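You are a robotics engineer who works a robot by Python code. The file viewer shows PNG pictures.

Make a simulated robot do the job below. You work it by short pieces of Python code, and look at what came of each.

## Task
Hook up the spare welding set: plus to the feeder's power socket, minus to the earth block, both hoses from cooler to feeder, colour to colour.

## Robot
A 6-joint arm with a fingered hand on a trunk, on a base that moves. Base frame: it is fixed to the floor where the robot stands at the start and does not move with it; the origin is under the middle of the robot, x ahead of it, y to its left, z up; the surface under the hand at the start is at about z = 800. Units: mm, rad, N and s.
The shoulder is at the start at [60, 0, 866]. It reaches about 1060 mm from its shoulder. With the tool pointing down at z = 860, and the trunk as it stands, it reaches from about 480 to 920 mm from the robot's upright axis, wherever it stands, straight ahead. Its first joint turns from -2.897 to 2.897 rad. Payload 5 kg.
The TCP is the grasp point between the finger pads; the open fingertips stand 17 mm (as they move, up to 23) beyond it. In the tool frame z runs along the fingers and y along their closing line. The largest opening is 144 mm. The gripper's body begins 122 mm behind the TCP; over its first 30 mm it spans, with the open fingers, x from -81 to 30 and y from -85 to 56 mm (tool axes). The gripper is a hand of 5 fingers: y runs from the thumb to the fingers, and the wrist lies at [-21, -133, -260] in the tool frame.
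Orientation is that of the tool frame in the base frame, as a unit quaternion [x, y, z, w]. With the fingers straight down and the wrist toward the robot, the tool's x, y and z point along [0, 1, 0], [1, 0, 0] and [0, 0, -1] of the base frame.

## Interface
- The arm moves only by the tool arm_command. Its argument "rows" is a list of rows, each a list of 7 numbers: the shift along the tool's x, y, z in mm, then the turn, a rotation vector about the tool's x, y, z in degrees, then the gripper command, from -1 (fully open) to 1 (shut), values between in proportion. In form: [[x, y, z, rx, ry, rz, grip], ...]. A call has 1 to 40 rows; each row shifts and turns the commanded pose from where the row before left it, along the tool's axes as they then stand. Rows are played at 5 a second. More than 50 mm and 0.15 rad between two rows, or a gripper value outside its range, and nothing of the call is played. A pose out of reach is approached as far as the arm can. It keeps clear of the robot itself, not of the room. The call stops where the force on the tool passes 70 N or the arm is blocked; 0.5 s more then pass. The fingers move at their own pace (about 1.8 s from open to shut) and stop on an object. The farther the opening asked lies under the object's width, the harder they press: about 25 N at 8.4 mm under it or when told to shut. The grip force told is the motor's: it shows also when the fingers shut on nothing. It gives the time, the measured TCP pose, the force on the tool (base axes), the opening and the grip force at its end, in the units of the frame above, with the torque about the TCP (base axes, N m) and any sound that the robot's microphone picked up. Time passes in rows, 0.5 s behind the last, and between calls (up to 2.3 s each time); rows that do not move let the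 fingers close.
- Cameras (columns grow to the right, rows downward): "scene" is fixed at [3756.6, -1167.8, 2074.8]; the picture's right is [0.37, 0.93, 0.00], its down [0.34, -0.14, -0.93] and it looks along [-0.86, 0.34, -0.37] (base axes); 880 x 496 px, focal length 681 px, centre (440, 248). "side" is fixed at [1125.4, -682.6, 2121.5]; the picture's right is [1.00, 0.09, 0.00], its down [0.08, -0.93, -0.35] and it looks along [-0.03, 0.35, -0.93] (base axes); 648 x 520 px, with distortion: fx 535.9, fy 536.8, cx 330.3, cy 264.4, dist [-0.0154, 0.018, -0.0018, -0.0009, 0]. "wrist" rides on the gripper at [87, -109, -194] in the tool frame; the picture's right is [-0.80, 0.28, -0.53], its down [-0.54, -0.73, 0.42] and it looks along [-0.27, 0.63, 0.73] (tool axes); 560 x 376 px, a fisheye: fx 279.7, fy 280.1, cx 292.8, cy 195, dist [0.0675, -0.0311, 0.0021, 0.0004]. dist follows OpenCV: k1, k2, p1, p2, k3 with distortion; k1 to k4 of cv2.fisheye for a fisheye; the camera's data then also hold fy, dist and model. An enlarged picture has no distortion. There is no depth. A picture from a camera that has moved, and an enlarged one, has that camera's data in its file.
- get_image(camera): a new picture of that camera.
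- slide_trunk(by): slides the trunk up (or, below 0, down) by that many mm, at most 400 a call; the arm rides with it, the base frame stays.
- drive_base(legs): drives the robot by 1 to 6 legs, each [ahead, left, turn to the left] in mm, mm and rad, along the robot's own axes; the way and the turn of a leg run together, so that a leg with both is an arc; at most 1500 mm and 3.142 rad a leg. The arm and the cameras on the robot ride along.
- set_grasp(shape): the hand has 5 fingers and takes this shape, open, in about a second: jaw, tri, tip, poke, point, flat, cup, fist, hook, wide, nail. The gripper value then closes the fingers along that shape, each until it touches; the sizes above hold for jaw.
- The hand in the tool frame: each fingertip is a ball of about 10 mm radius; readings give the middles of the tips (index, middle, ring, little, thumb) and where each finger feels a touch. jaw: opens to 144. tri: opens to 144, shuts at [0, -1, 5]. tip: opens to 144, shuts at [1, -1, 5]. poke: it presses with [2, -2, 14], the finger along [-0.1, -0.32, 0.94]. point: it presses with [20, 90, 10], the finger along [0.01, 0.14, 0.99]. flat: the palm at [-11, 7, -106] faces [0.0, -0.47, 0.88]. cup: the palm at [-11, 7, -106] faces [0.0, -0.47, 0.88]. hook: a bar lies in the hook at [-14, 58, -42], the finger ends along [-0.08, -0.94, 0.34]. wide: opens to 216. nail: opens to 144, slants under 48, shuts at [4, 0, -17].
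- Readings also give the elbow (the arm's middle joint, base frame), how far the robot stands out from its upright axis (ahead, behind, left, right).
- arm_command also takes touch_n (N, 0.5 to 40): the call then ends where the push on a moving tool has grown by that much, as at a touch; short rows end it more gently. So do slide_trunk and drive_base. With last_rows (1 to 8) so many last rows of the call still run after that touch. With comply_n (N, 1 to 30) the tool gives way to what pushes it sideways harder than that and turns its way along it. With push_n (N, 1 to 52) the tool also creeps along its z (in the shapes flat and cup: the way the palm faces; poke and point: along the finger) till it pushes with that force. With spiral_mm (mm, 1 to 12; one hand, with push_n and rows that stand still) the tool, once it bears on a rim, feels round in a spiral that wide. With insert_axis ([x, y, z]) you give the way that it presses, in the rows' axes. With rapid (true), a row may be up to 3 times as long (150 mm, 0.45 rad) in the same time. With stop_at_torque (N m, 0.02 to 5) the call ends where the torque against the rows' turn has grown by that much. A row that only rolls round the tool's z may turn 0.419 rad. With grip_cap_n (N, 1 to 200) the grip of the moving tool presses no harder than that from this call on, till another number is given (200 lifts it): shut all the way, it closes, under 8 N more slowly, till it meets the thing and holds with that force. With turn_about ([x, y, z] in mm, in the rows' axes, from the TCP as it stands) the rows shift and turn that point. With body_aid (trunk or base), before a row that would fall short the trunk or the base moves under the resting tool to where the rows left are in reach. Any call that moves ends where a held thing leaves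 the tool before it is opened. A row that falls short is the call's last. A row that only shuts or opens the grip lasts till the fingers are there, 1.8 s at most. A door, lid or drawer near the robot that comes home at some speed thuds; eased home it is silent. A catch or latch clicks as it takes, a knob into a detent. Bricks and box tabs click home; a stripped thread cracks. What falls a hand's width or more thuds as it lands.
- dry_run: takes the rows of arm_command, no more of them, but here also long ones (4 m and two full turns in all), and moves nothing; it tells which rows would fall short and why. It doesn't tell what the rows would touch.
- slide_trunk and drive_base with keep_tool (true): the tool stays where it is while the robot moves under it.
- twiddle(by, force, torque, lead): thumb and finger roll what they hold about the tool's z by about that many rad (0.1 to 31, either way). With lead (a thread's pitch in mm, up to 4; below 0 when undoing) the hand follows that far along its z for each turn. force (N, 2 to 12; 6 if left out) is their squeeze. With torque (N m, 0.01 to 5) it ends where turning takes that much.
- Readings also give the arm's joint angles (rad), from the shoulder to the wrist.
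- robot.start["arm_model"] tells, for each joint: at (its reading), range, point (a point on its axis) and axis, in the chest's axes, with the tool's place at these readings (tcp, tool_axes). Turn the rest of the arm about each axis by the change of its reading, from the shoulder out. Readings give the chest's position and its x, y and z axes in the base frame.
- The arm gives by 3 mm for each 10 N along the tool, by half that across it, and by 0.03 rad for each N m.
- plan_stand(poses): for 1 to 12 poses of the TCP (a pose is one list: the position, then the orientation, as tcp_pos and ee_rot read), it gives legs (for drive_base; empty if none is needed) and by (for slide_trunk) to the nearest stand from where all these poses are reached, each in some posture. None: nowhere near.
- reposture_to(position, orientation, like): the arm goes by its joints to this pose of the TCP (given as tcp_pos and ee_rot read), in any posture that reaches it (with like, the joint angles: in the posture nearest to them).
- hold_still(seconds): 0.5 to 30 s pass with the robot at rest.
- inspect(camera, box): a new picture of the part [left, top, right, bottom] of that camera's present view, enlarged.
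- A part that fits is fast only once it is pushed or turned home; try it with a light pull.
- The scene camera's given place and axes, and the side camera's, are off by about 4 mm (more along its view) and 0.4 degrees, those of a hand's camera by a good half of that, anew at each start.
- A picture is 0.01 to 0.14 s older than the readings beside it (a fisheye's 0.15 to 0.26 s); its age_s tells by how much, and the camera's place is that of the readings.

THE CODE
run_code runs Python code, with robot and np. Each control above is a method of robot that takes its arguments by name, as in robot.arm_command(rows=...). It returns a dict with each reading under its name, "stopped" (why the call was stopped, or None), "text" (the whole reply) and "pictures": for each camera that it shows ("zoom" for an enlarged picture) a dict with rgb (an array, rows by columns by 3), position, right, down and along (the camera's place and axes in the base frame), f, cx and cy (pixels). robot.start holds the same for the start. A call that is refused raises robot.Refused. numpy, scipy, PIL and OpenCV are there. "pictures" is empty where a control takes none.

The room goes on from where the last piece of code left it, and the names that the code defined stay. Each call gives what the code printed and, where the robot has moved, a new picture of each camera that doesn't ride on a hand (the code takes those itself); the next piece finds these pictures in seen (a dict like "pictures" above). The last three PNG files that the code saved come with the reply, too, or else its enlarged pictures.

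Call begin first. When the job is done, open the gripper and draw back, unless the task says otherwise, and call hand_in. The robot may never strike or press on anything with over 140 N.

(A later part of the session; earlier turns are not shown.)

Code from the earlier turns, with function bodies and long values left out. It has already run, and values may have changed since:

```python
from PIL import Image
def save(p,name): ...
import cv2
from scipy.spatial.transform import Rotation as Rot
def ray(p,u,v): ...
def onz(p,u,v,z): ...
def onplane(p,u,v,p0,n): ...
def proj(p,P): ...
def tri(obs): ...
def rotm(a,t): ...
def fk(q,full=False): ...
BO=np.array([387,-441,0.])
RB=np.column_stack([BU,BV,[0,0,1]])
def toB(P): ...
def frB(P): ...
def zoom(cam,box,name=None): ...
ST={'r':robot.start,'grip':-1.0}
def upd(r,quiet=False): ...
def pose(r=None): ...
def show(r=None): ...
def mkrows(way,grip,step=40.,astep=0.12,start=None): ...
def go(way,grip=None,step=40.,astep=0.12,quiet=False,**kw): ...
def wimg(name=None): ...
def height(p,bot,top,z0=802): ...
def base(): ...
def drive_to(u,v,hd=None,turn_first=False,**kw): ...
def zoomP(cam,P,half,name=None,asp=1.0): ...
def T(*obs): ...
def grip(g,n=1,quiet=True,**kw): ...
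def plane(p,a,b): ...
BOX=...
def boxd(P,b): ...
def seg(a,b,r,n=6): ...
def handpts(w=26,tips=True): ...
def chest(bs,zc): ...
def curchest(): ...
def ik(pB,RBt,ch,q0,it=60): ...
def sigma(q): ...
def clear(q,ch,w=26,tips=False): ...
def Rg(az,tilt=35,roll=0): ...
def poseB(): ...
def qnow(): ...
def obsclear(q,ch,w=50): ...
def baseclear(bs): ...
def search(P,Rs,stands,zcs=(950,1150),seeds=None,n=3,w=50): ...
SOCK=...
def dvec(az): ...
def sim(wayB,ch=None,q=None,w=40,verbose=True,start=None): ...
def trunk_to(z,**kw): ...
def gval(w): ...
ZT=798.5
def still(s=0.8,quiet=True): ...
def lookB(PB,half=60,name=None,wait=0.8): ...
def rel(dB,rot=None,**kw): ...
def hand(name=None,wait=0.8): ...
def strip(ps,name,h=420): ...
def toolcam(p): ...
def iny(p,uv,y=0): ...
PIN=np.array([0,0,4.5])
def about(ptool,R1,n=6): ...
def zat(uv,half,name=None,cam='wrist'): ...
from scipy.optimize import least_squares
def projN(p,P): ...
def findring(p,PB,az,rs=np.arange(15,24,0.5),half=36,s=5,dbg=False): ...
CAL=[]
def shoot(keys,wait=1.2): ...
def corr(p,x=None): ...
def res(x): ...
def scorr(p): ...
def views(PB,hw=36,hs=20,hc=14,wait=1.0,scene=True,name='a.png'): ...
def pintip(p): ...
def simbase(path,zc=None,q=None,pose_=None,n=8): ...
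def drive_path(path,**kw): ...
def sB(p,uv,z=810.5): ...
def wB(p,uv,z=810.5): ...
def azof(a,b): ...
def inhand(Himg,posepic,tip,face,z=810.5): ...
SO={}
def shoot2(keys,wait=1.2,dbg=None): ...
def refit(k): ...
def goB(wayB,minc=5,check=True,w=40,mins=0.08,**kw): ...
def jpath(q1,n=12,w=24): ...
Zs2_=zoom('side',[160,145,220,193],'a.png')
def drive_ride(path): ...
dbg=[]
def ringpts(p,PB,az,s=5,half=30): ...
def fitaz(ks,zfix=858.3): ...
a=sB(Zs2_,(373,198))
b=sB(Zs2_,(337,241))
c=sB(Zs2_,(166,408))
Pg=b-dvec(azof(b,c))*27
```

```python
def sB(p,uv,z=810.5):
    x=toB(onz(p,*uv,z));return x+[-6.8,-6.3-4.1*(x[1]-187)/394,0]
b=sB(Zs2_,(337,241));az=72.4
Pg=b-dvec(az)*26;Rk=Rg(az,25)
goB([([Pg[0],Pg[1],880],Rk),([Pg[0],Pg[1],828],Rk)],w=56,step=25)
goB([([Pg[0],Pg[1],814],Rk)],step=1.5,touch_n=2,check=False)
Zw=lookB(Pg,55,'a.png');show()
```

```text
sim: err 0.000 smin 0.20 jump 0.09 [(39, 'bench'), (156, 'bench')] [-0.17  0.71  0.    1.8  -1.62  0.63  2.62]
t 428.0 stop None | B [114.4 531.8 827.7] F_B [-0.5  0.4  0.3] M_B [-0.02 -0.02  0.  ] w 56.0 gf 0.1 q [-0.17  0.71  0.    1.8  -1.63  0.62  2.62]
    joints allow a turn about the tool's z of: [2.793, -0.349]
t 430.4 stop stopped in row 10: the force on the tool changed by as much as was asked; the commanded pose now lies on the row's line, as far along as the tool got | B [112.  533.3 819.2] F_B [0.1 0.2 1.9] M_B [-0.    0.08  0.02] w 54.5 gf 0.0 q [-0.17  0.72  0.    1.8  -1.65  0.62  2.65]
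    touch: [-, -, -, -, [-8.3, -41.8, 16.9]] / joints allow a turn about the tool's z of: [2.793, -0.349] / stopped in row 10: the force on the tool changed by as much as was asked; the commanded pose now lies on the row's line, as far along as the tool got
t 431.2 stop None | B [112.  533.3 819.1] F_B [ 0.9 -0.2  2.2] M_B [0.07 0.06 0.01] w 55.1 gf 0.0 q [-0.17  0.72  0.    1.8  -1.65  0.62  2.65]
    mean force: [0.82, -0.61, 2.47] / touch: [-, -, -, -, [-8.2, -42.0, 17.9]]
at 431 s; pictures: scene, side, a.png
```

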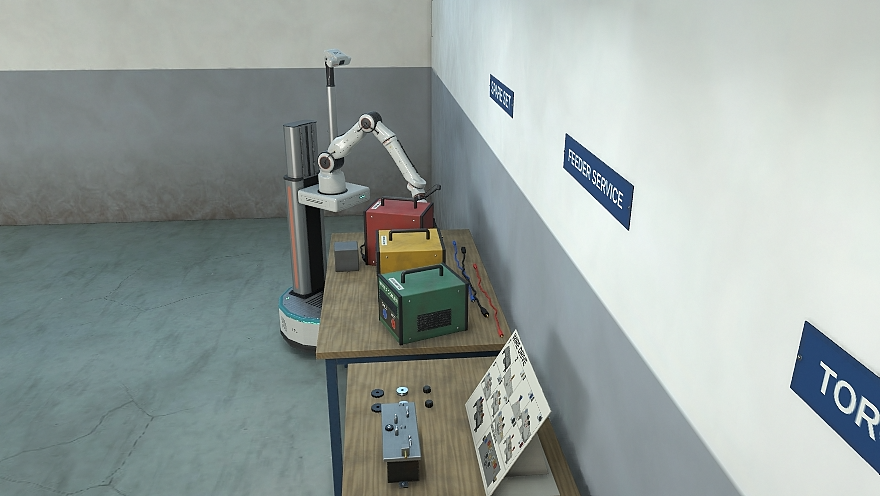

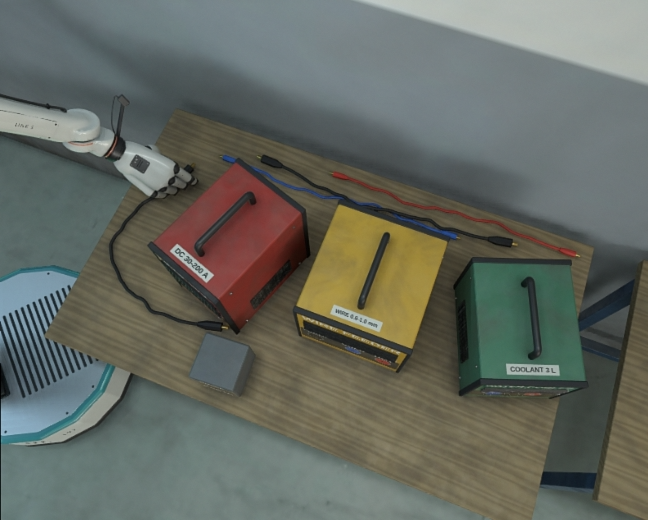

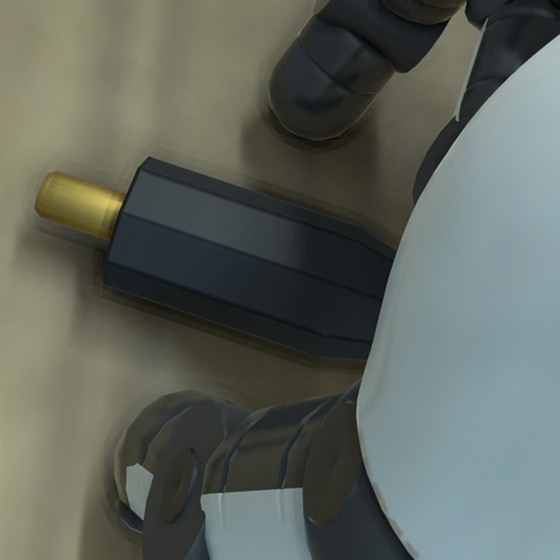

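```python
pb,Rb=Zw['pose'];print(Rb.T@(wB(Zw,(126,222))-pb),azof(wB(Zw,(38,194)),wB(Zw,(126,222))))
def close(w0=30):
    grip(gval(w0),2);r=grip(1,4,quiet=False);return r
close()
p,R=poseB()
goB([(p+[0,0,40],R),([90,560,1100],Rg(76,40)),([70,540,1330],Rg(80,52))],step=20,astep=0.07,w=24,minc=-5)
H=hand('a.png')
```

```text
[20.075 -2.26  18.786] 74.08443286611916
t 433.9 stop None | B [112.6 532.3 817. ] F_B [ 0.6 -0.4  0.6] M_B [ 0.02 -0.   -0.01] w 25.8 gf 25.7 q [-0.17  0.73  0.    1.8  -1.65  0.62  2.65]
    mean force: [-0.1, -0.15, 0.35] / touch: [[0.1, 11.3, 4.0], -, -, -, [1.2, -10.7, 3.6]] / joints allow a turn about the tool's z of: [2.793, -0.349]
sim: err 0.000 smin 0.20 jump 0.07 [(48, 'bench'), (165, 'bench')] [-0.14 -0.08  0.    1.75 -0.83  0.63  1.75]
t 439.8 stop None | B [  71.1  539.  1331.4] F_B [ 1.1  0.  -1.1] M_B [ 0.01 -0.05  0.06] w 25.4 gf 25.1 q [-0.14 -0.08  0.    1.74 -0.81  0.64  1.73]
    touch: [[1.0, 11.4, 4.0], -, -, -, [0.8, -10.6, 2.6]] / joints allow a turn about the tool's z of: [2.967, -0.524]
at 441 s; pictures: scene, side, a.png
```

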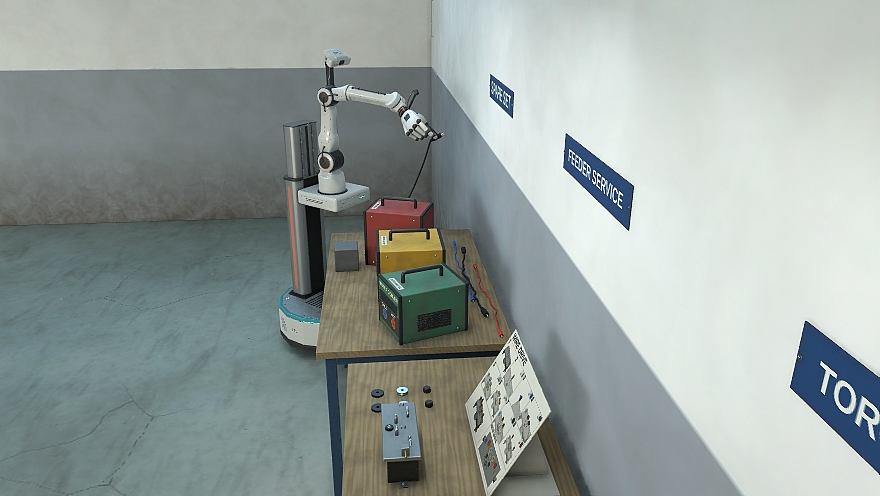

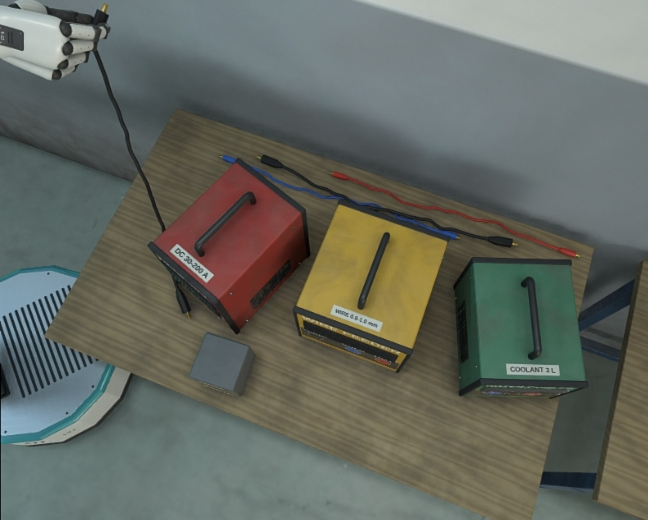

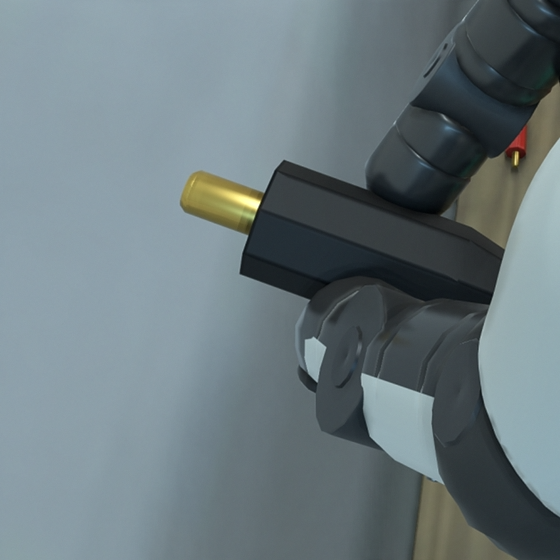

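```python
goB([([80,560,1450],Rg(85,58)),([110,600,1510],Rg(85,60)),([120,625,1555],Rg(85,60))],step=10,astep=0.07,w=24)
still(4)
```

```text
sim: err 0.000 smin 0.16 jump 0.22 [(192, 'wall'), (314, 'wall')] [-0.09  0.37  0.    0.7  -0.51  1.09  1.15]
t 446.9 stop None | B [ 120.5  624.5 1554.4] F_B [-0.4  0.6 -0.8] M_B [ 0.02 -0.03  0.01] w 25.4 gf 25.2 q [-0.09  0.35  0.    0.72 -0.51  1.07  1.16]
    touch: [[0.8, 11.1, 3.7], -, -, -, [1.3, -10.5, 2.5]] / joints allow a turn about the tool's z of: [0.175, -0.524]
at 451 s; pictures: scene, side
```

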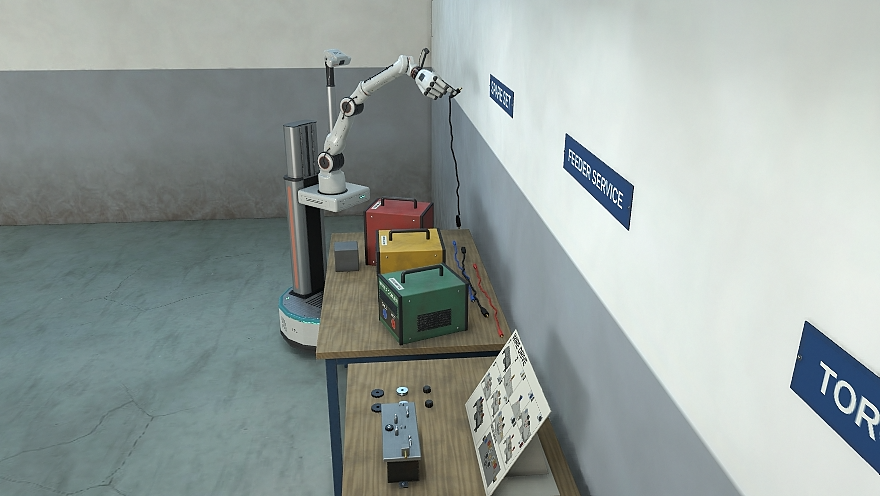

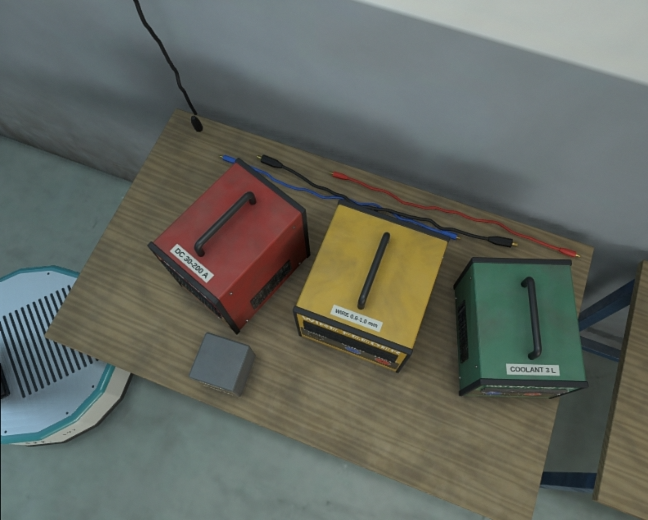

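```python
still(8)
goB([([105,620,1515],Rg(85,60))],step=4,astep=0.06,w=24,quiet=True)
goB([([105,570,1468],Rg(85,58)),([110,430,1350],Rg(82,50))],step=12,astep=0.06,w=24,quiet=True)
drive_path([[-345,-150,52],[-200,-300,60],[20,-400,75]],keep_tool=True)
goB([([130,330,1230],Rg(80,42))],step=15,astep=0.06,w=24)
```

```text
t 473.6 stop None | B [ 110.8  431.2 1348.9] F_B [ 0.5 -0.5 -0.7] M_B [-0.01 -0.01  0.  ] w 24.5 gf 25.2 q [-0.02 -0.08  0.    1.68 -0.61  0.65  1.46]
    touch: [[0.7, 10.8, 3.6], -, -, -, [1.7, -11.1, 3.2]]
   base [-346.4 -151.2   52.1]
t 479.8 stop None | B [ 110.4  430.5 1349. ] F_B [-0.7 -0.6 -1.4] M_B [-0.   -0.02 -0.02] w 24.5 gf 24.8 q [-0.29  0.13  0.    1.45 -1.08  0.97  1.87]
    touch: [[1.3, 11.3, 3.8], -, -, -, [-0.1, -11.1, 3.0]]
   base [-198.4 -296.5   59.9]
t 487.6 stop None | B [ 108.7  430.8 1349.8] F_B [-0.6  0.8 -0.9] M_B [ 0.    0.   -0.02] w 23.7 gf 24.6 q [-0.41  0.42  0.    1.06 -1.35  1.41  1.92]
    touch: [[1.2, 11.2, 4.3], -, -, -, [1.3, -11.0, 4.4]]
   base [  17.1 -398.    75. ]
sim: err 0.000 smin 0.27 jump 0.10 [(173, 'red'), (322, 'red')] [-0.4   0.19  0.    1.6  -1.33  1.3   2.12]
t 490.2 stop None | B [ 131.2  329.8 1230.5] F_B [ 0.9  0.6 -0.5] M_B [-0.07  0.02 -0.05] w 23.9 gf 24.4 q [-0.39  0.18  0.    1.6  -1.34  1.3   2.12]
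    touch: [[1.5, 10.8, 3.8], -, -, -, [-0.3, -11.0, 3.8]] / joints allow a turn about the tool's z of: [2.094, -1.396]
at 490 s; pictures: scene, side
```

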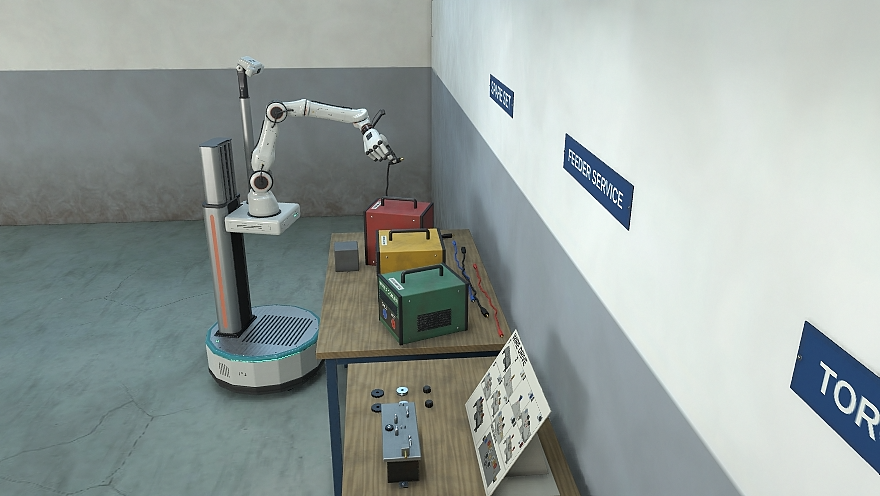

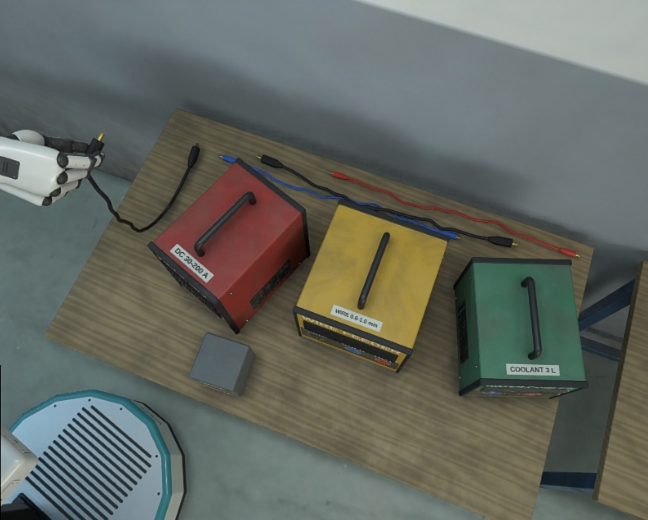

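```python
goB([([175,215,1100],Rg(75,35))],step=15,astep=0.06,w=24,quiet=True)
drive_path([[150,-500,85]],keep_tool=True)
trunk_to(840,keep_tool=True)
goB([([255,150,940],Rg(73,28)),([270,140,850],Rg(73,25))],step=15,astep=0.06,w=24)
H=hand('a.png');Zs=zoomP('side',frB(poseB()[0]+[8,25,0]),30,'b.png',648/520)
```

```text
t 498.6 stop None | B [ 174.5  216.6 1097.6] F_B [-0.6 -0.6 -1.3] M_B [ 0.01 -0.01 -0.04] w 23.9 gf 24.8 q [-0.37  0.37  0.    1.63 -1.34  1.44  2.29]
    touch: [[0.7, 11.9, 4.2], -, -, -, [-0.3, -11.0, 4.4]]
   base [ 149.  -504.8   84.7]
t 503.3 stop None | B [ 174.5  215.6 1099.1] F_B [ 0.3 -0.6 -0.6] M_B [0.   0.02 0.02] w 23.9 gf 25.3 q [-0.37  0.38  0.    0.92 -1.54  2.04  1.47]
    touch: [[1.2, 11.0, 3.8], -, -, -, [0.9, -11.0, 4.2]]
   chest 839.9
sim: err 0.000 smin 0.23 jump 0.13 [(47, 'red'), (141, 'red')] [-0.19  0.18  0.    1.74 -1.24  1.47  1.97]
t 507.7 stop None | B [271.8 140.8 847.9] F_B [ 0.1 -1.4 -1.3] M_B [ 0.03 -0.03  0.03] w 23.9 gf 25.1 q [-0.19  0.18  0.    1.74 -1.24  1.47  1.98]
    touch: [[1.2, 11.9, 3.9], -, -, -, [1.9, -10.1, 2.8]] / joints allow a turn about the tool's z of: [2.094, -1.571]
at 508 s; pictures: scene, side, a.png, b.png
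```

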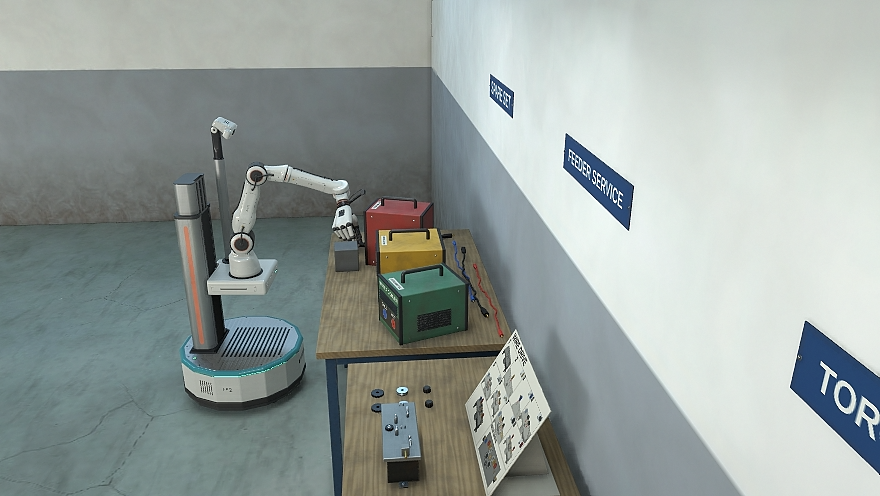

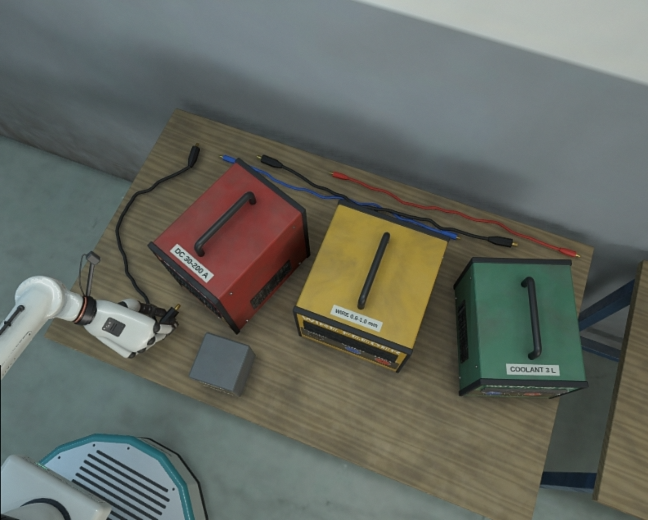

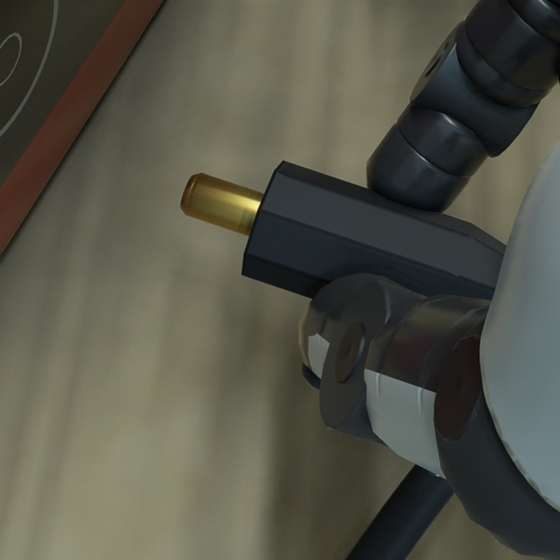

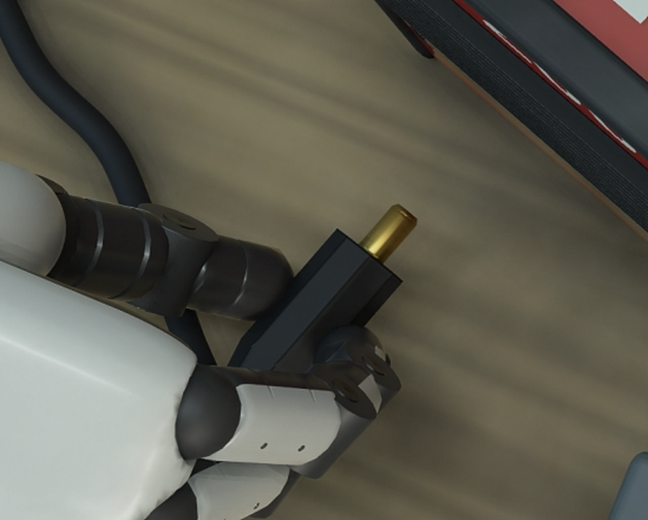

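```python
def sc2(p,v):
    q=dict(p);q['position']=np.array(p['position'])+RB@[-6.8,-6.3-4.1*(v-187)/394,0];return q
def lineplane(p,a,b):
    o,d1=ray(p,*a);_,d2=ray(p,*b);n=np.cross(d1,d2);return RB.T@n/np.linalg.norm(n)
Hc=corr(H);Sc_=sc2(Zs,180);pb,Rb=H['pose']
tp,e1=T((Hc,185,193),(Sc_,407,212));fc,e2=T((Hc,263,218),(Sc_,370,255))
print(tp,e1,fc,e2,np.linalg.norm(tp-fc))
n1=lineplane(Hc,(283,161),(390,191));n2=lineplane(Sc_,(338,229),(245,330))
print('tip tool',Rb.T@(tp-pb),'face',Rb.T@(fc-pb))
for zz in (836,838,840,842): print(zz,wB(H,(185,193),zz).round(1),sB(Zs,(407,212),zz).round(1))
print('side az',azof(sB(Zs,(338,229),840),sB(Zs,(245,330),840)),azof(sB(Zs,(402,282),840),sB(Zs,(365,325),840)),'wrist az',azof(wB(H,(283,161),840),wB(H,(390,191),840)),azof(wB(H,(263,216),845),wB(H,(455,277),845)))
print(pb,Rot.from_matrix(Rb@Rg(73,25).T).as_rotvec()*57.3)
```

```text
[283.8 184.1 841.3] [0.2, 0.2] [279.5 168.4 841. ] [0.6, 0.6] 16.280970487044062
tip tool [36.744 -1.421 25.949] face [21.916 -0.873 19.248]
836 [286.7 184.3 836. ] [281.8 185.  836. ]
838 [285.6 184.2 838. ] [282.6 184.7 838. ]
840 [284.5 184.  840. ] [283.3 184.4 840. ]
842 [283.4 183.8 842. ] [284.1 184.  842. ]
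side az 72.85989477597313 74.68657452711234 wrist az 76.52200755599792 74.45227258960749
[271.99 141.36 849.  ] [ 0.308 -0.292 -0.25 ]
at 508 s; pictures: none, as the robot has not moved
```

```python
TIP=Rb.T@(tp-pb);DIR=Rb.T@dvec(74.3)
def align(R0,DIR,az,pitch=0):
    d0=R0@DIR;d1=dvec(az)*np.cos(np.radians(pitch))+np.array([0,0,np.sin(np.radians(pitch))]);ax=np.cross(d0,d1)
    return Rot.from_rotvec(ax/np.linalg.norm(ax)*np.arccos(np.clip(d0@d1,-1,1))).as_matrix()@R0
def pre(k,gap,R0=None):
    R1=align(poseB()[1] if R0 is None else R0,DIR,SOCK[k][1]);return np.array(SOCK[k][0])-dvec(SOCK[k][1])*gap-R1@TIP,R1
def state(k):
    pb,Rb=poseB();d=pb+Rb@TIP-np.array(SOCK[k][0]);az=SOCK[k][1];F=RB.T@np.array(ST['r']['force'])
    print('   tip right/in/up',np.round([d@dvec(az-90),d@dvec(az),d[2]],1),'F',np.round([F@dvec(az-90),F@dvec(az),F[2]],1));return np.array([d@dvec(az-90),d@dvec(az),d[2]])
def check(k,name='a.png',half=42,wait=1.0):
    still(wait);pb,Rb=poseB();P=np.array(SOCK[k][0]);az=SOCK[k][1]
    p=corr(zoomP('wrist',frB(P-dvec(az)*8),half));p['pose']=(pb,Rb)
    uv,C,r,sc=findring(p,P,az);o,d=ray(p,*uv);o=toB(o);d=RB.T@d
    Cz=o+d*(P[2]-o[2])/d[2];Cr=o+(C-o)*19.3/r
    print('   socket by z',(Cz-P).round(1),'by radius',(Cr-P).round(1),'score',round(sc))
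    im=p['rgb'].copy();t=pb+Rb@TIP
    for X,col in ((t,(255,0,0)),(t-Rb@DIR*16,(255,0,0)),(t+Rb@DIR*((Cz-t)@dvec(az)),(0,255,255))):
        u=projN(p,frB(X));cv2.drawMarker(im,(int(round(u[0])),int(round(u[1]))),col,0,10)
    cv2.drawMarker(im,(int(round(uv[0])),int(round(uv[1]))),(0,255,0),1,8)
    Image.fromarray(im).save(name);state(k);return p,Cz
P1,R1=pre('plus',20);P2,_=pre('plus',6)
goB([(P1,R1),(P2,R1)],step=8,w=24)
pc,Cz=check('plus')
```

```text
sim: err 0.000 smin 0.34 jump 0.13 [(42, 'red'), (103, 'red')] [-0.17  0.29  0.    1.57 -1.26  1.57  1.92]
t 510.1 stop None | B [283.  172.3 866.2] F_B [ 0.8  0.  -0.5] M_B [0.01 0.02 0.02] w 23.9 gf 25.0 q [-0.17  0.28  0.    1.57 -1.25  1.56  1.91]
    touch: [[1.6, 12.1, 4.1], -, -, -, [1.1, -10.2, 2.9]] / joints allow a turn about the tool's z of: [2.094, -1.571]
   socket by z [ 0.2 -0.2  0. ] by radius [-0.9 -0.3  2. ] score 30
   tip right/in/up [-0.3 -7.1  0.1] F [ 0.2 -0.1 -0.3]
at 511 s; pictures: scene, side, a.png
```

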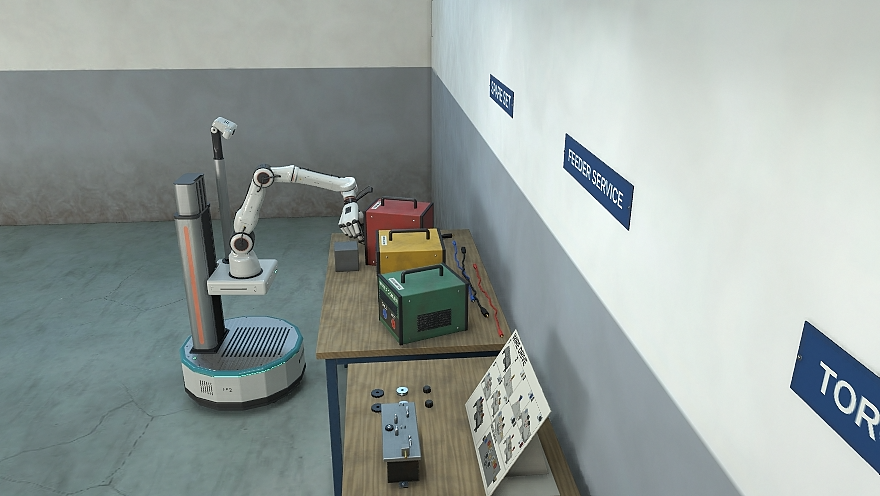

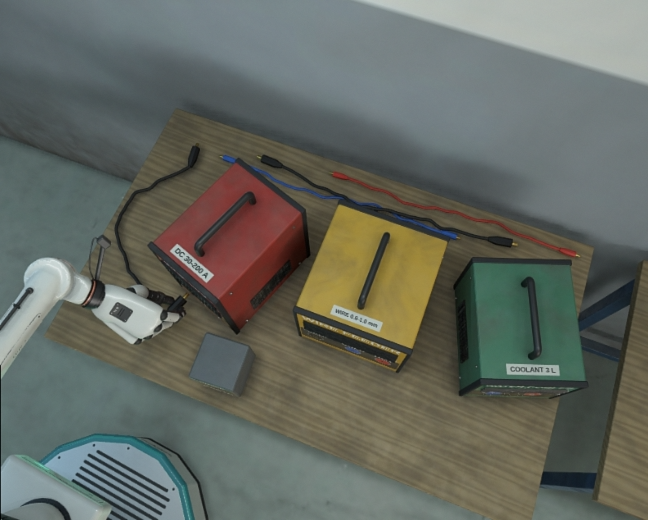

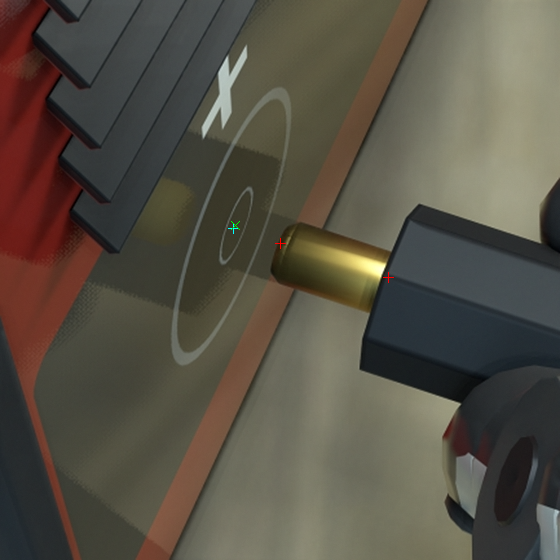

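```python
def campose(p):
    return toB(p['position']),RB.T@np.column_stack([p['right'],p['down'],p['along']])
o,Rc=campose(Hc);TIPC=Rc.T@(tp-o);DIRC=Rc.T@dvec(74.3)
def camerr(p,k,Cz):
    o,Rc=campose(p);t=o+Rc@TIPC;d=Rc@DIRC;az=SOCK[k][1];e=t-Cz
    print('   by camera: right/in/up',np.round([e@dvec(az-90),e@dvec(az),e[2]],1),'yaw',round(azof(d,0*d)-az,1),'pitch',np.degrees(np.arcsin(d[2])).round(1),'tip px',projN(p,frB(t)).round(0))
    return np.array([e@dvec(az-90),e@dvec(az),e[2]])
e=camerr(pc,'plus',Cz)
def sv(k,right=0,inn=0,up=0):
    az=SOCK[k][1];return dvec(az-90)*right+dvec(az)*inn+np.array([0,0,up])
rel(sv('plus',-e[0],2,-e[2]),quiet=True)
rel(sv('plus',0,24,0),step=1.5,touch_n=5);state('plus')
pc,Cz=check('plus');camerr(pc,'plus',Cz)
```

```text
by camera: right/in/up [-1.5 -6.9 -0.2] yaw 0.4 pitch 0.0 tip px [277. 250.]
t 514.0 stop stopped in row 10: the force on the tool changed by as much as was asked; the commanded pose now lies on the row's line, as far along as the tool got | B [289.8 181.6 866.8] F_B [ 0.  -3.3  0. ] M_B [-0.06  0.06 -0.04] w 24.5 gf 25.1 q [-0.16  0.31  0.    1.53 -1.25  1.56  1.9 ]
    touch: [[1.2, 12.5, 4.3], -, -, -, [0.9, -10.1, 3.2]] / joints allow a turn about the tool's z of: [2.094, -1.571] / stopped in row 10: the force on the tool changed by as much as was asked; the commanded pose now lies on the row's line, as far along as the tool got
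   tip right/in/up [3.3 4.1 0.5] F [ 1.1 -3.1  0. ]
   socket by z [0.9 0.5 0. ] by radius [0.1 0.5 1.5] score 22
   tip right/in/up [3.3 4.1 0.5] F [ 1.5 -3.5 -0.8]
   by camera: right/in/up [ 1.4  5.6 -0.4] yaw 0.2 pitch -0.1 tip px [192. 199.]
at 515 s; pictures: scene, side, a.png
```

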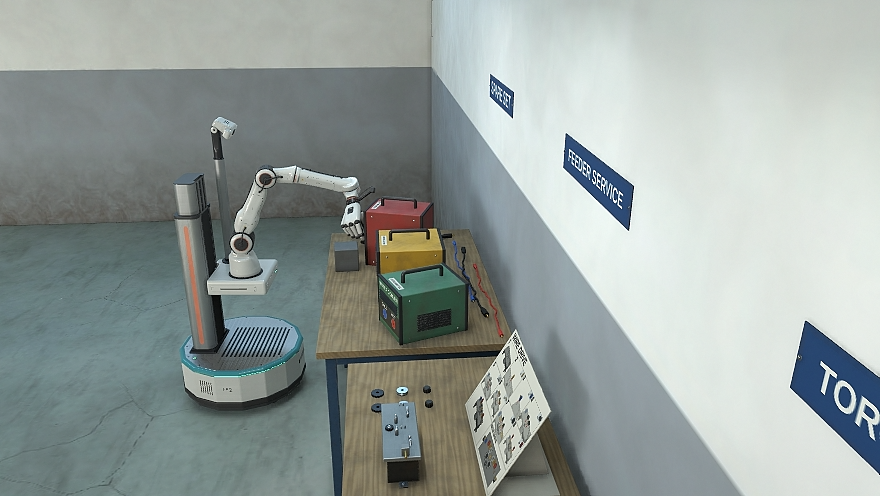

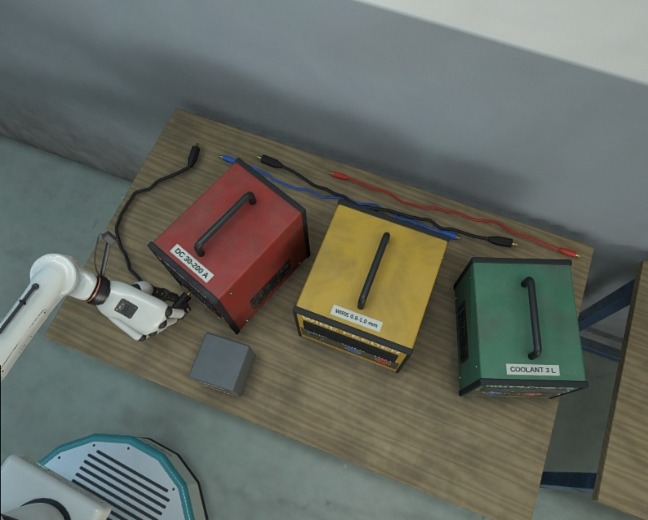

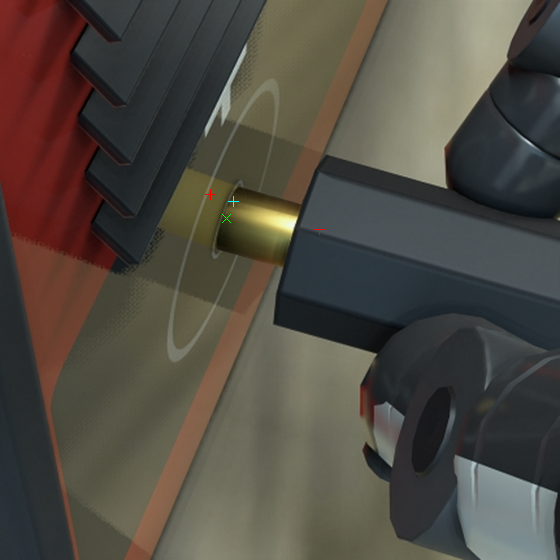

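```python
rel(sv('plus',-1.2,0,0),quiet=True);state('plus')
def push(k,n,rows=8,**kw):
    pb,Rb=poseB();ax=Rb.T@dvec(SOCK[k][1])
    r=upd(robot.arm_command(rows=[[0,0,0,0,0,0,float(ST['grip'])]]*rows,push_n=n,insert_axis=[float(a) for a in ax],**kw));return state(k)
push('plus',8);push('plus',14)
pc,Cz=check('plus');camerr(pc,'plus',Cz)
```

```text
tip right/in/up [0.  5.9 0.5] F [ 3.  -4.6 -1. ]
t 517.3 stop None | B [289.7 186.5 866. ] F_B [ 0.6 -5.3  0.7] M_B [-0.06  0.07 -0.05] w 24.5 gf 25.7 q [-0.16  0.32  0.    1.51 -1.26  1.57  1.89]
    mean force: [-0.11, -5.93, -0.22] / touch: [[2.9, 12.4, 3.9], -, -, -, [1.5, -10.1, 3.5]] / joints allow a turn about the tool's z of: [2.094, -1.571]
   tip right/in/up [ 1.7  8.7 -0.4] F [ 2.3 -4.9  0.7]
t 519.1 stop None | B [289.7 189.7 868.1] F_B [ -1.4 -12.3   0.6] M_B [-0.06  0.02 -0.06] w 24.9 gf 25.7 q [-0.16  0.33  0.    1.5  -1.25  1.58  1.88]
    mean force: [-3.79, -9.22, 0.22] / touch: [[2.1, 11.8, 4.2], -, -, -, [1.4, -10.1, 3.1]] / joints allow a turn about the tool's z of: [2.094, -1.571]
   tip right/in/up [ 0.6 11.7  1.6] F [  2.7 -12.    0.6]
   socket by z [0.8 0.5 0. ] by radius [-1.1  0.5  3.5] score 21
   tip right/in/up [ 0.5 11.8  1.6] F [  2.  -12.7   0.5]
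   by camera: right/in/up [-0.9 11.8  1.7] yaw 0.0 pitch -0.3 tip px [138. 194.]
at 520 s; pictures: scene, side, a.png
```

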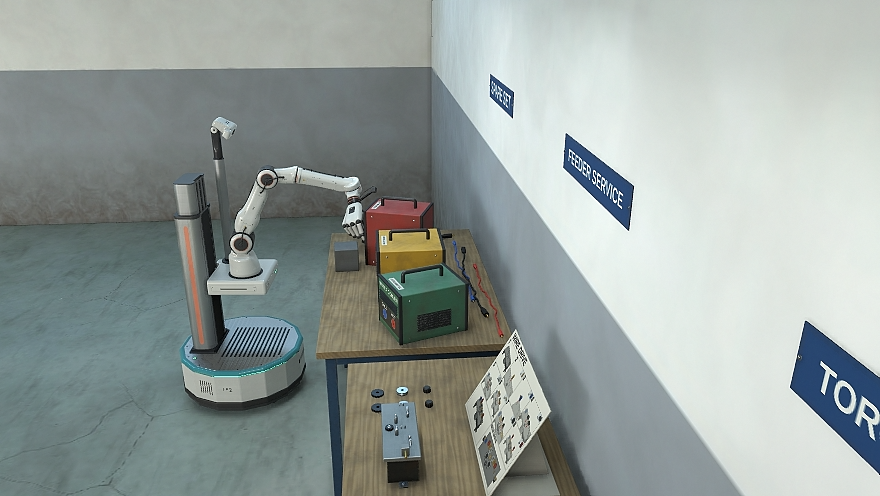

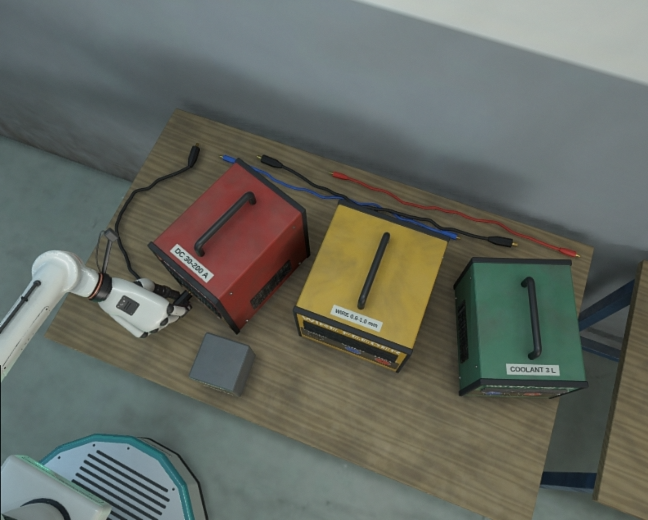

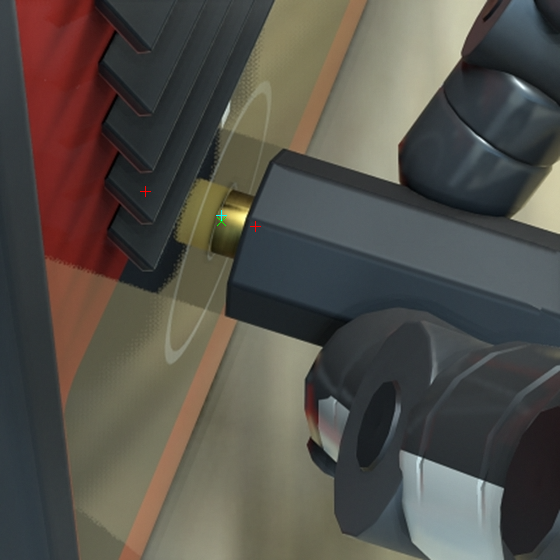

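```python
push('plus',20,rows=10)
pc,Cz=check('plus');camerr(pc,'plus',Cz)
```

```text
t 522.5 stop None | B [290.5 193.5 867.2] F_B [ -3.7 -16.7   0.7] M_B [-0.05  0.04 -0.06] w 24.9 gf 25.1 q [-0.15  0.35  0.    1.47 -1.25  1.58  1.87]
    mean force: [-6.73, -13.39, 0.81] / touch: [[2.4, 11.4, 3.7], -, -, -, [0.6, -9.7, 3.6]] / joints allow a turn about the tool's z of: [2.094, -1.571] / heard: snap
   tip right/in/up [ 0.2 15.5  0.6] F [  1.9 -16.9   0.7]
   socket by z [0.8 0.1 0. ] by radius [-1.5  0.3  4.4] score 17
   tip right/in/up [ 0.1 15.5  0.9] F [  1.9 -17.2   1.5]
   by camera: right/in/up [-0.8 17.4  1.2] yaw -0.1 pitch -0.4 tip px [ 98. 188.]
at 524 s; pictures: scene, side, a.png
```

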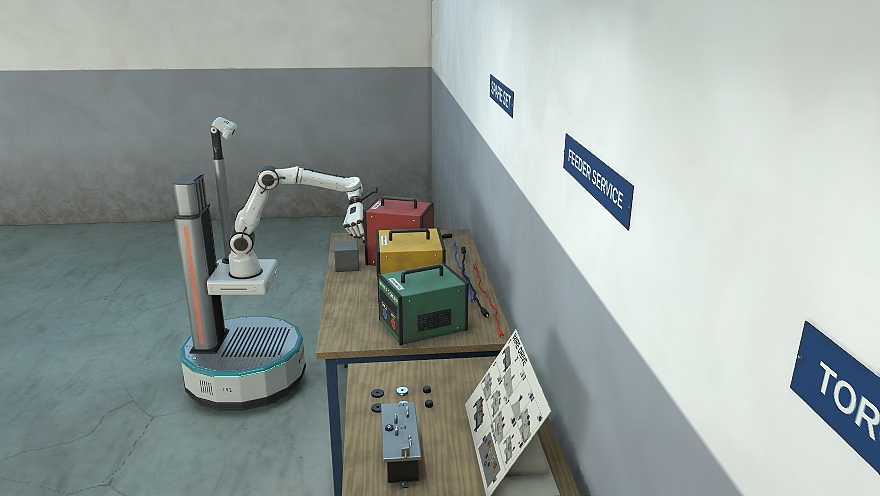

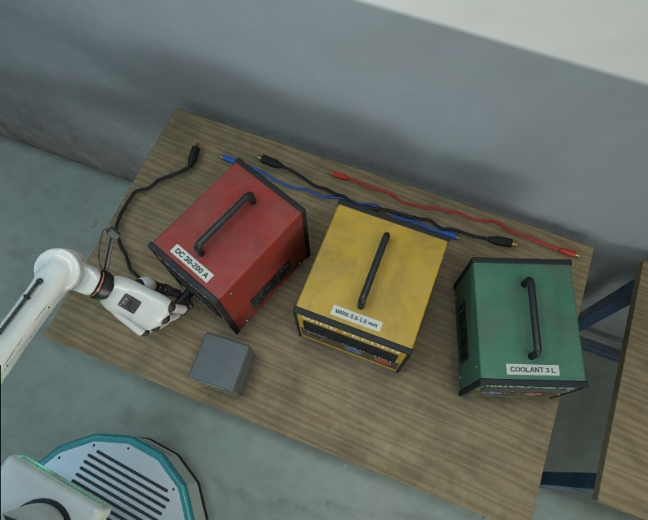

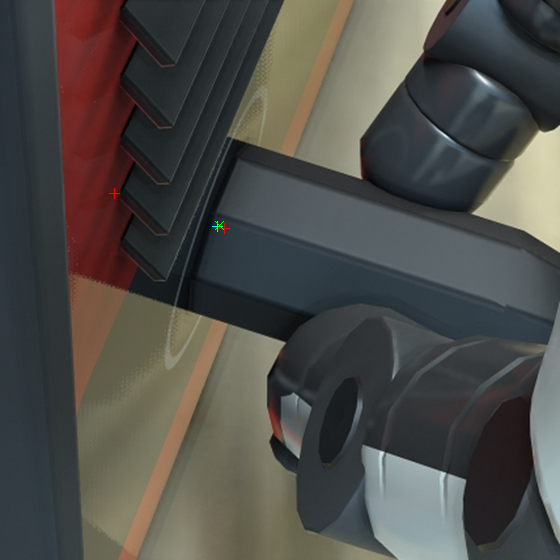

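```python
def pulltest(k,target=5,maxn=14):
    for i in range(maxn):
        rel(sv(k,0,-0.8,0),quiet=True);r=still(0.5)
        F=RB.T@np.array(r['mean force'])@dvec(SOCK[k][1]);pb,Rb=poseB();dep=(pb+Rb@TIP-np.array(SOCK[k][0]))@dvec(SOCK[k][1])
        print('  pull F %.1f depth %.1f'%(F,dep),[l for l in r['text'].split('\n') if 'heard' in l],end=';')
        if F>target: break
    print()
pulltest('plus')
pc,Cz=check('plus','a.png',wait=0)
rel(sv('plus',0,2.0,0));state('plus')
```

```text
pull F -17.4 depth 15.4 [];  pull F -17.1 depth 15.4 [];  pull F -14.8 depth 15.5 [];  pull F -12.1 depth 15.5 [];  pull F -9.8 depth 15.3 [];  pull F -7.3 depth 15.1 [];  pull F -6.6 depth 14.9 [];  pull F -4.0 depth 16.7 [];  pull F -3.7 depth 16.7 [];  pull F -1.1 depth 16.5 [];  pull F -0.0 depth 16.5 [];  pull F 1.8 depth 15.6 [];  pull F 3.1 depth 15.4 [];  pull F 6.5 depth 15.2 [];
Traceback (most recent call last):
  File "code74", line 10, in <module>
    pc,Cz=check('plus','a.png',wait=0)
          ~~~~~^^^^^^^^^^^^^^^^^^^^^^^
  File "code70", line 12, in check
    still(wait);pb,Rb=poseB();P=np.array(SOCK[k][0]);az=SOCK[k][1]
    ~~~~~^^^^^^
  File "code21", line 2, in still
    def still(s=0.8,quiet=True): return upd(robot.hold_still(seconds=s),quiet)
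                                            ~~~~~~~~~~~~~~~~^^^^^^^^^^^
Refused: 0 is not a number from 0.5 to 30
at 536 s; pictures: scene, side
```

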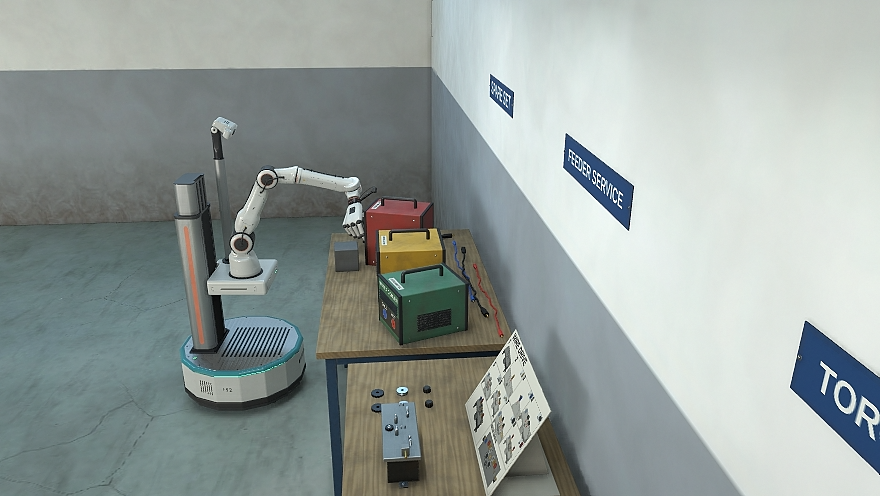

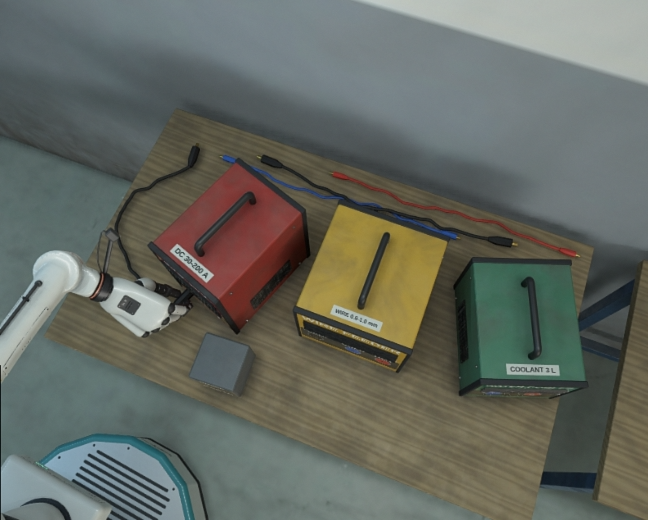

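```python
rel(sv('plus',0,3.5,0),quiet=True);still(0.5);state('plus')
pc0,Cz=check('plus','a.png',wait=0.5)
def twist(k,deg,step=3,**kw):
    pb,Rb=poseB();ax=Rb.T@dvec(SOCK[k][1]);n=int(np.ceil(abs(deg)/step))
    rows=[[0,0,0,*[float(a) for a in ax*deg/n],float(ST['grip'])]]*n
    r=upd(robot.arm_command(rows=rows,turn_about=[float(a) for a in TIP-DIR*16],**kw),True)
    r2=still(0.5);R2=poseB()[1]
    print('  twist',round(float(np.degrees(Rot.from_matrix(R2@Rb.T).as_rotvec()@dvec(SOCK[k][1]))),1),'M',round(float(RB.T@np.array(r['moment'])@dvec(SOCK[k][1])),2),round(float(RB.T@np.array(r2['moment'])@dvec(SOCK[k][1])),2),r['stopped'],[l for l in (r['text']+'\n'+r2['text']).split('\n') if 'heard' in l]);state(k);return r
print(RB.T@np.array(ST['r']['moment'])@dvec(71.1))
for i in range(3):
    r=twist('plus',5,step=1.5,stop_at_torque=0.2)
    if r['stopped']: break
pc1,Cz=check('plus','b.png',wait=0.5)
```

```text
tip right/in/up [ 0.9 16.1  0.5] F [ 3.3 -2.   0.6]
   socket by z [ 0.4 -0.   0. ] by radius [-1.5  0.1  3.7] score 18
   tip right/in/up [ 0.8 16.1  0.5] F [ 2.6 -1.8  0.5]
0.0556890439510104
  twist 4.7 M -0.01 -0.05 None []
   tip right/in/up [ 1.  16.   0.1] F [ 2.7 -3.   0.6]
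  twist 4.9 M -0.01 -0.07 None []
   tip right/in/up [ 1.7 14.4  0.7] F [ 4.8 -2.5  0.8]
  twist 4.9 M -0.09 -0.08 None []
   tip right/in/up [ 1.6 14.4  0.8] F [ 3.9 -3.  -1.4]
   socket by z [ 1.7 -0.6  0. ] by radius [ 0.8 -0.8  3.9] score 22
   tip right/in/up [ 1.6 14.4  0.8] F [ 4.6 -2.6 -0.5]
at 542 s; pictures: scene, side, a.png, b.png
```

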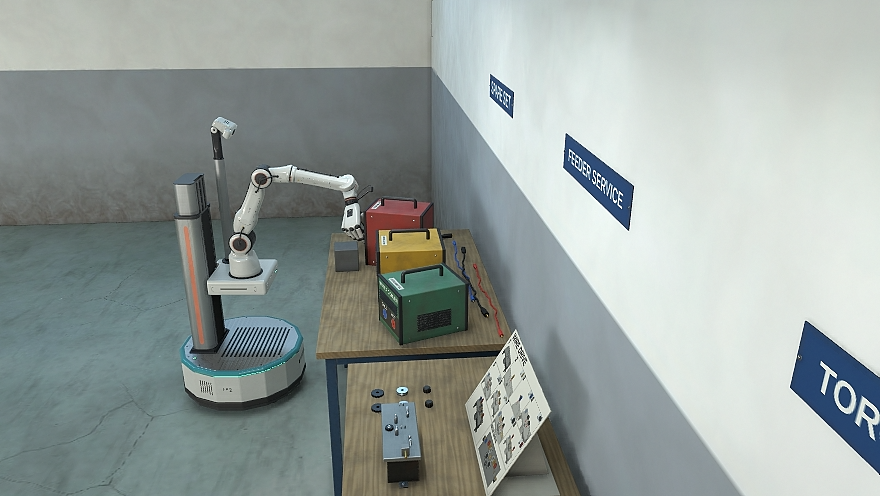

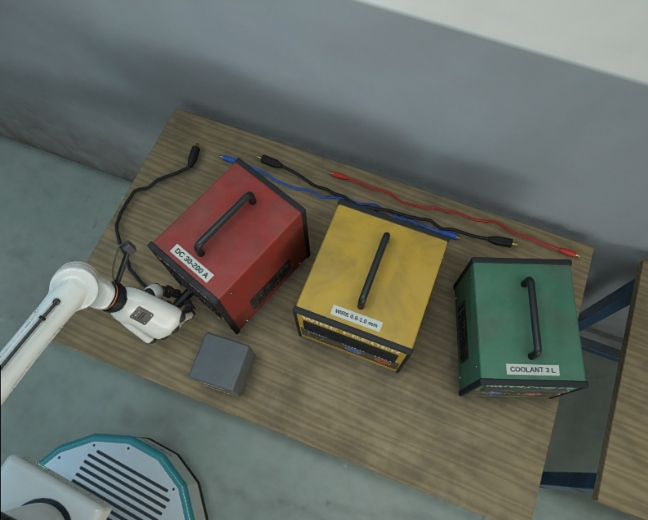

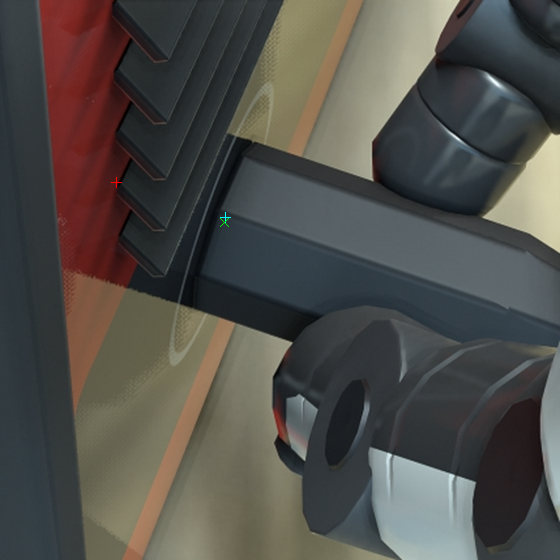

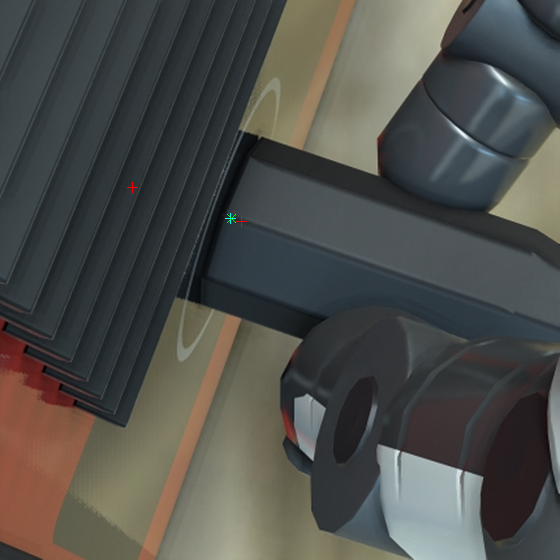

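```python
grip(gval(36),2,quiet=False)
pb,Rb=poseB()
goB(about(PIN,Rb@Rot.from_rotvec([0,np.radians(15),0]).as_matrix(),5),w=36)
pb,Rb=poseB();print('tilt',np.degrees(np.arcsin(Rb[:,2]@dvec(71.1))))
```

```text
t 544.9 stop None | B [293.2 191.  866.8] F_B [ 0.3 -0.2 -0.2] M_B [ 0.    0.03 -0.01] w 36.7 gf 0.0 q [-0.04  0.27  0.    1.52 -0.95  1.4   1.84]
    mean force: [0.33, -0.37, -0.31] / joints allow a turn about the tool's z of: [2.269, -5.76]
sim: err 0.000 smin 0.34 jump 0.10 [(19, 'red'), (87, 'red')] [-0.1   0.15  0.    1.77 -1.09  1.15  2.31]
t 546.3 stop None | B [290.5 192.  865.4] F_B [ 0.4 -1.   0.4] M_B [ 0.02 -0.   -0.02] w 37.1 gf 0.1 q [-0.1   0.15  0.    1.77 -1.08  1.13  2.32]
    joints allow a turn about the tool's z of: [2.269, -1.396]
tilt 40.28943395933681
at 546 s; pictures: scene, side
```

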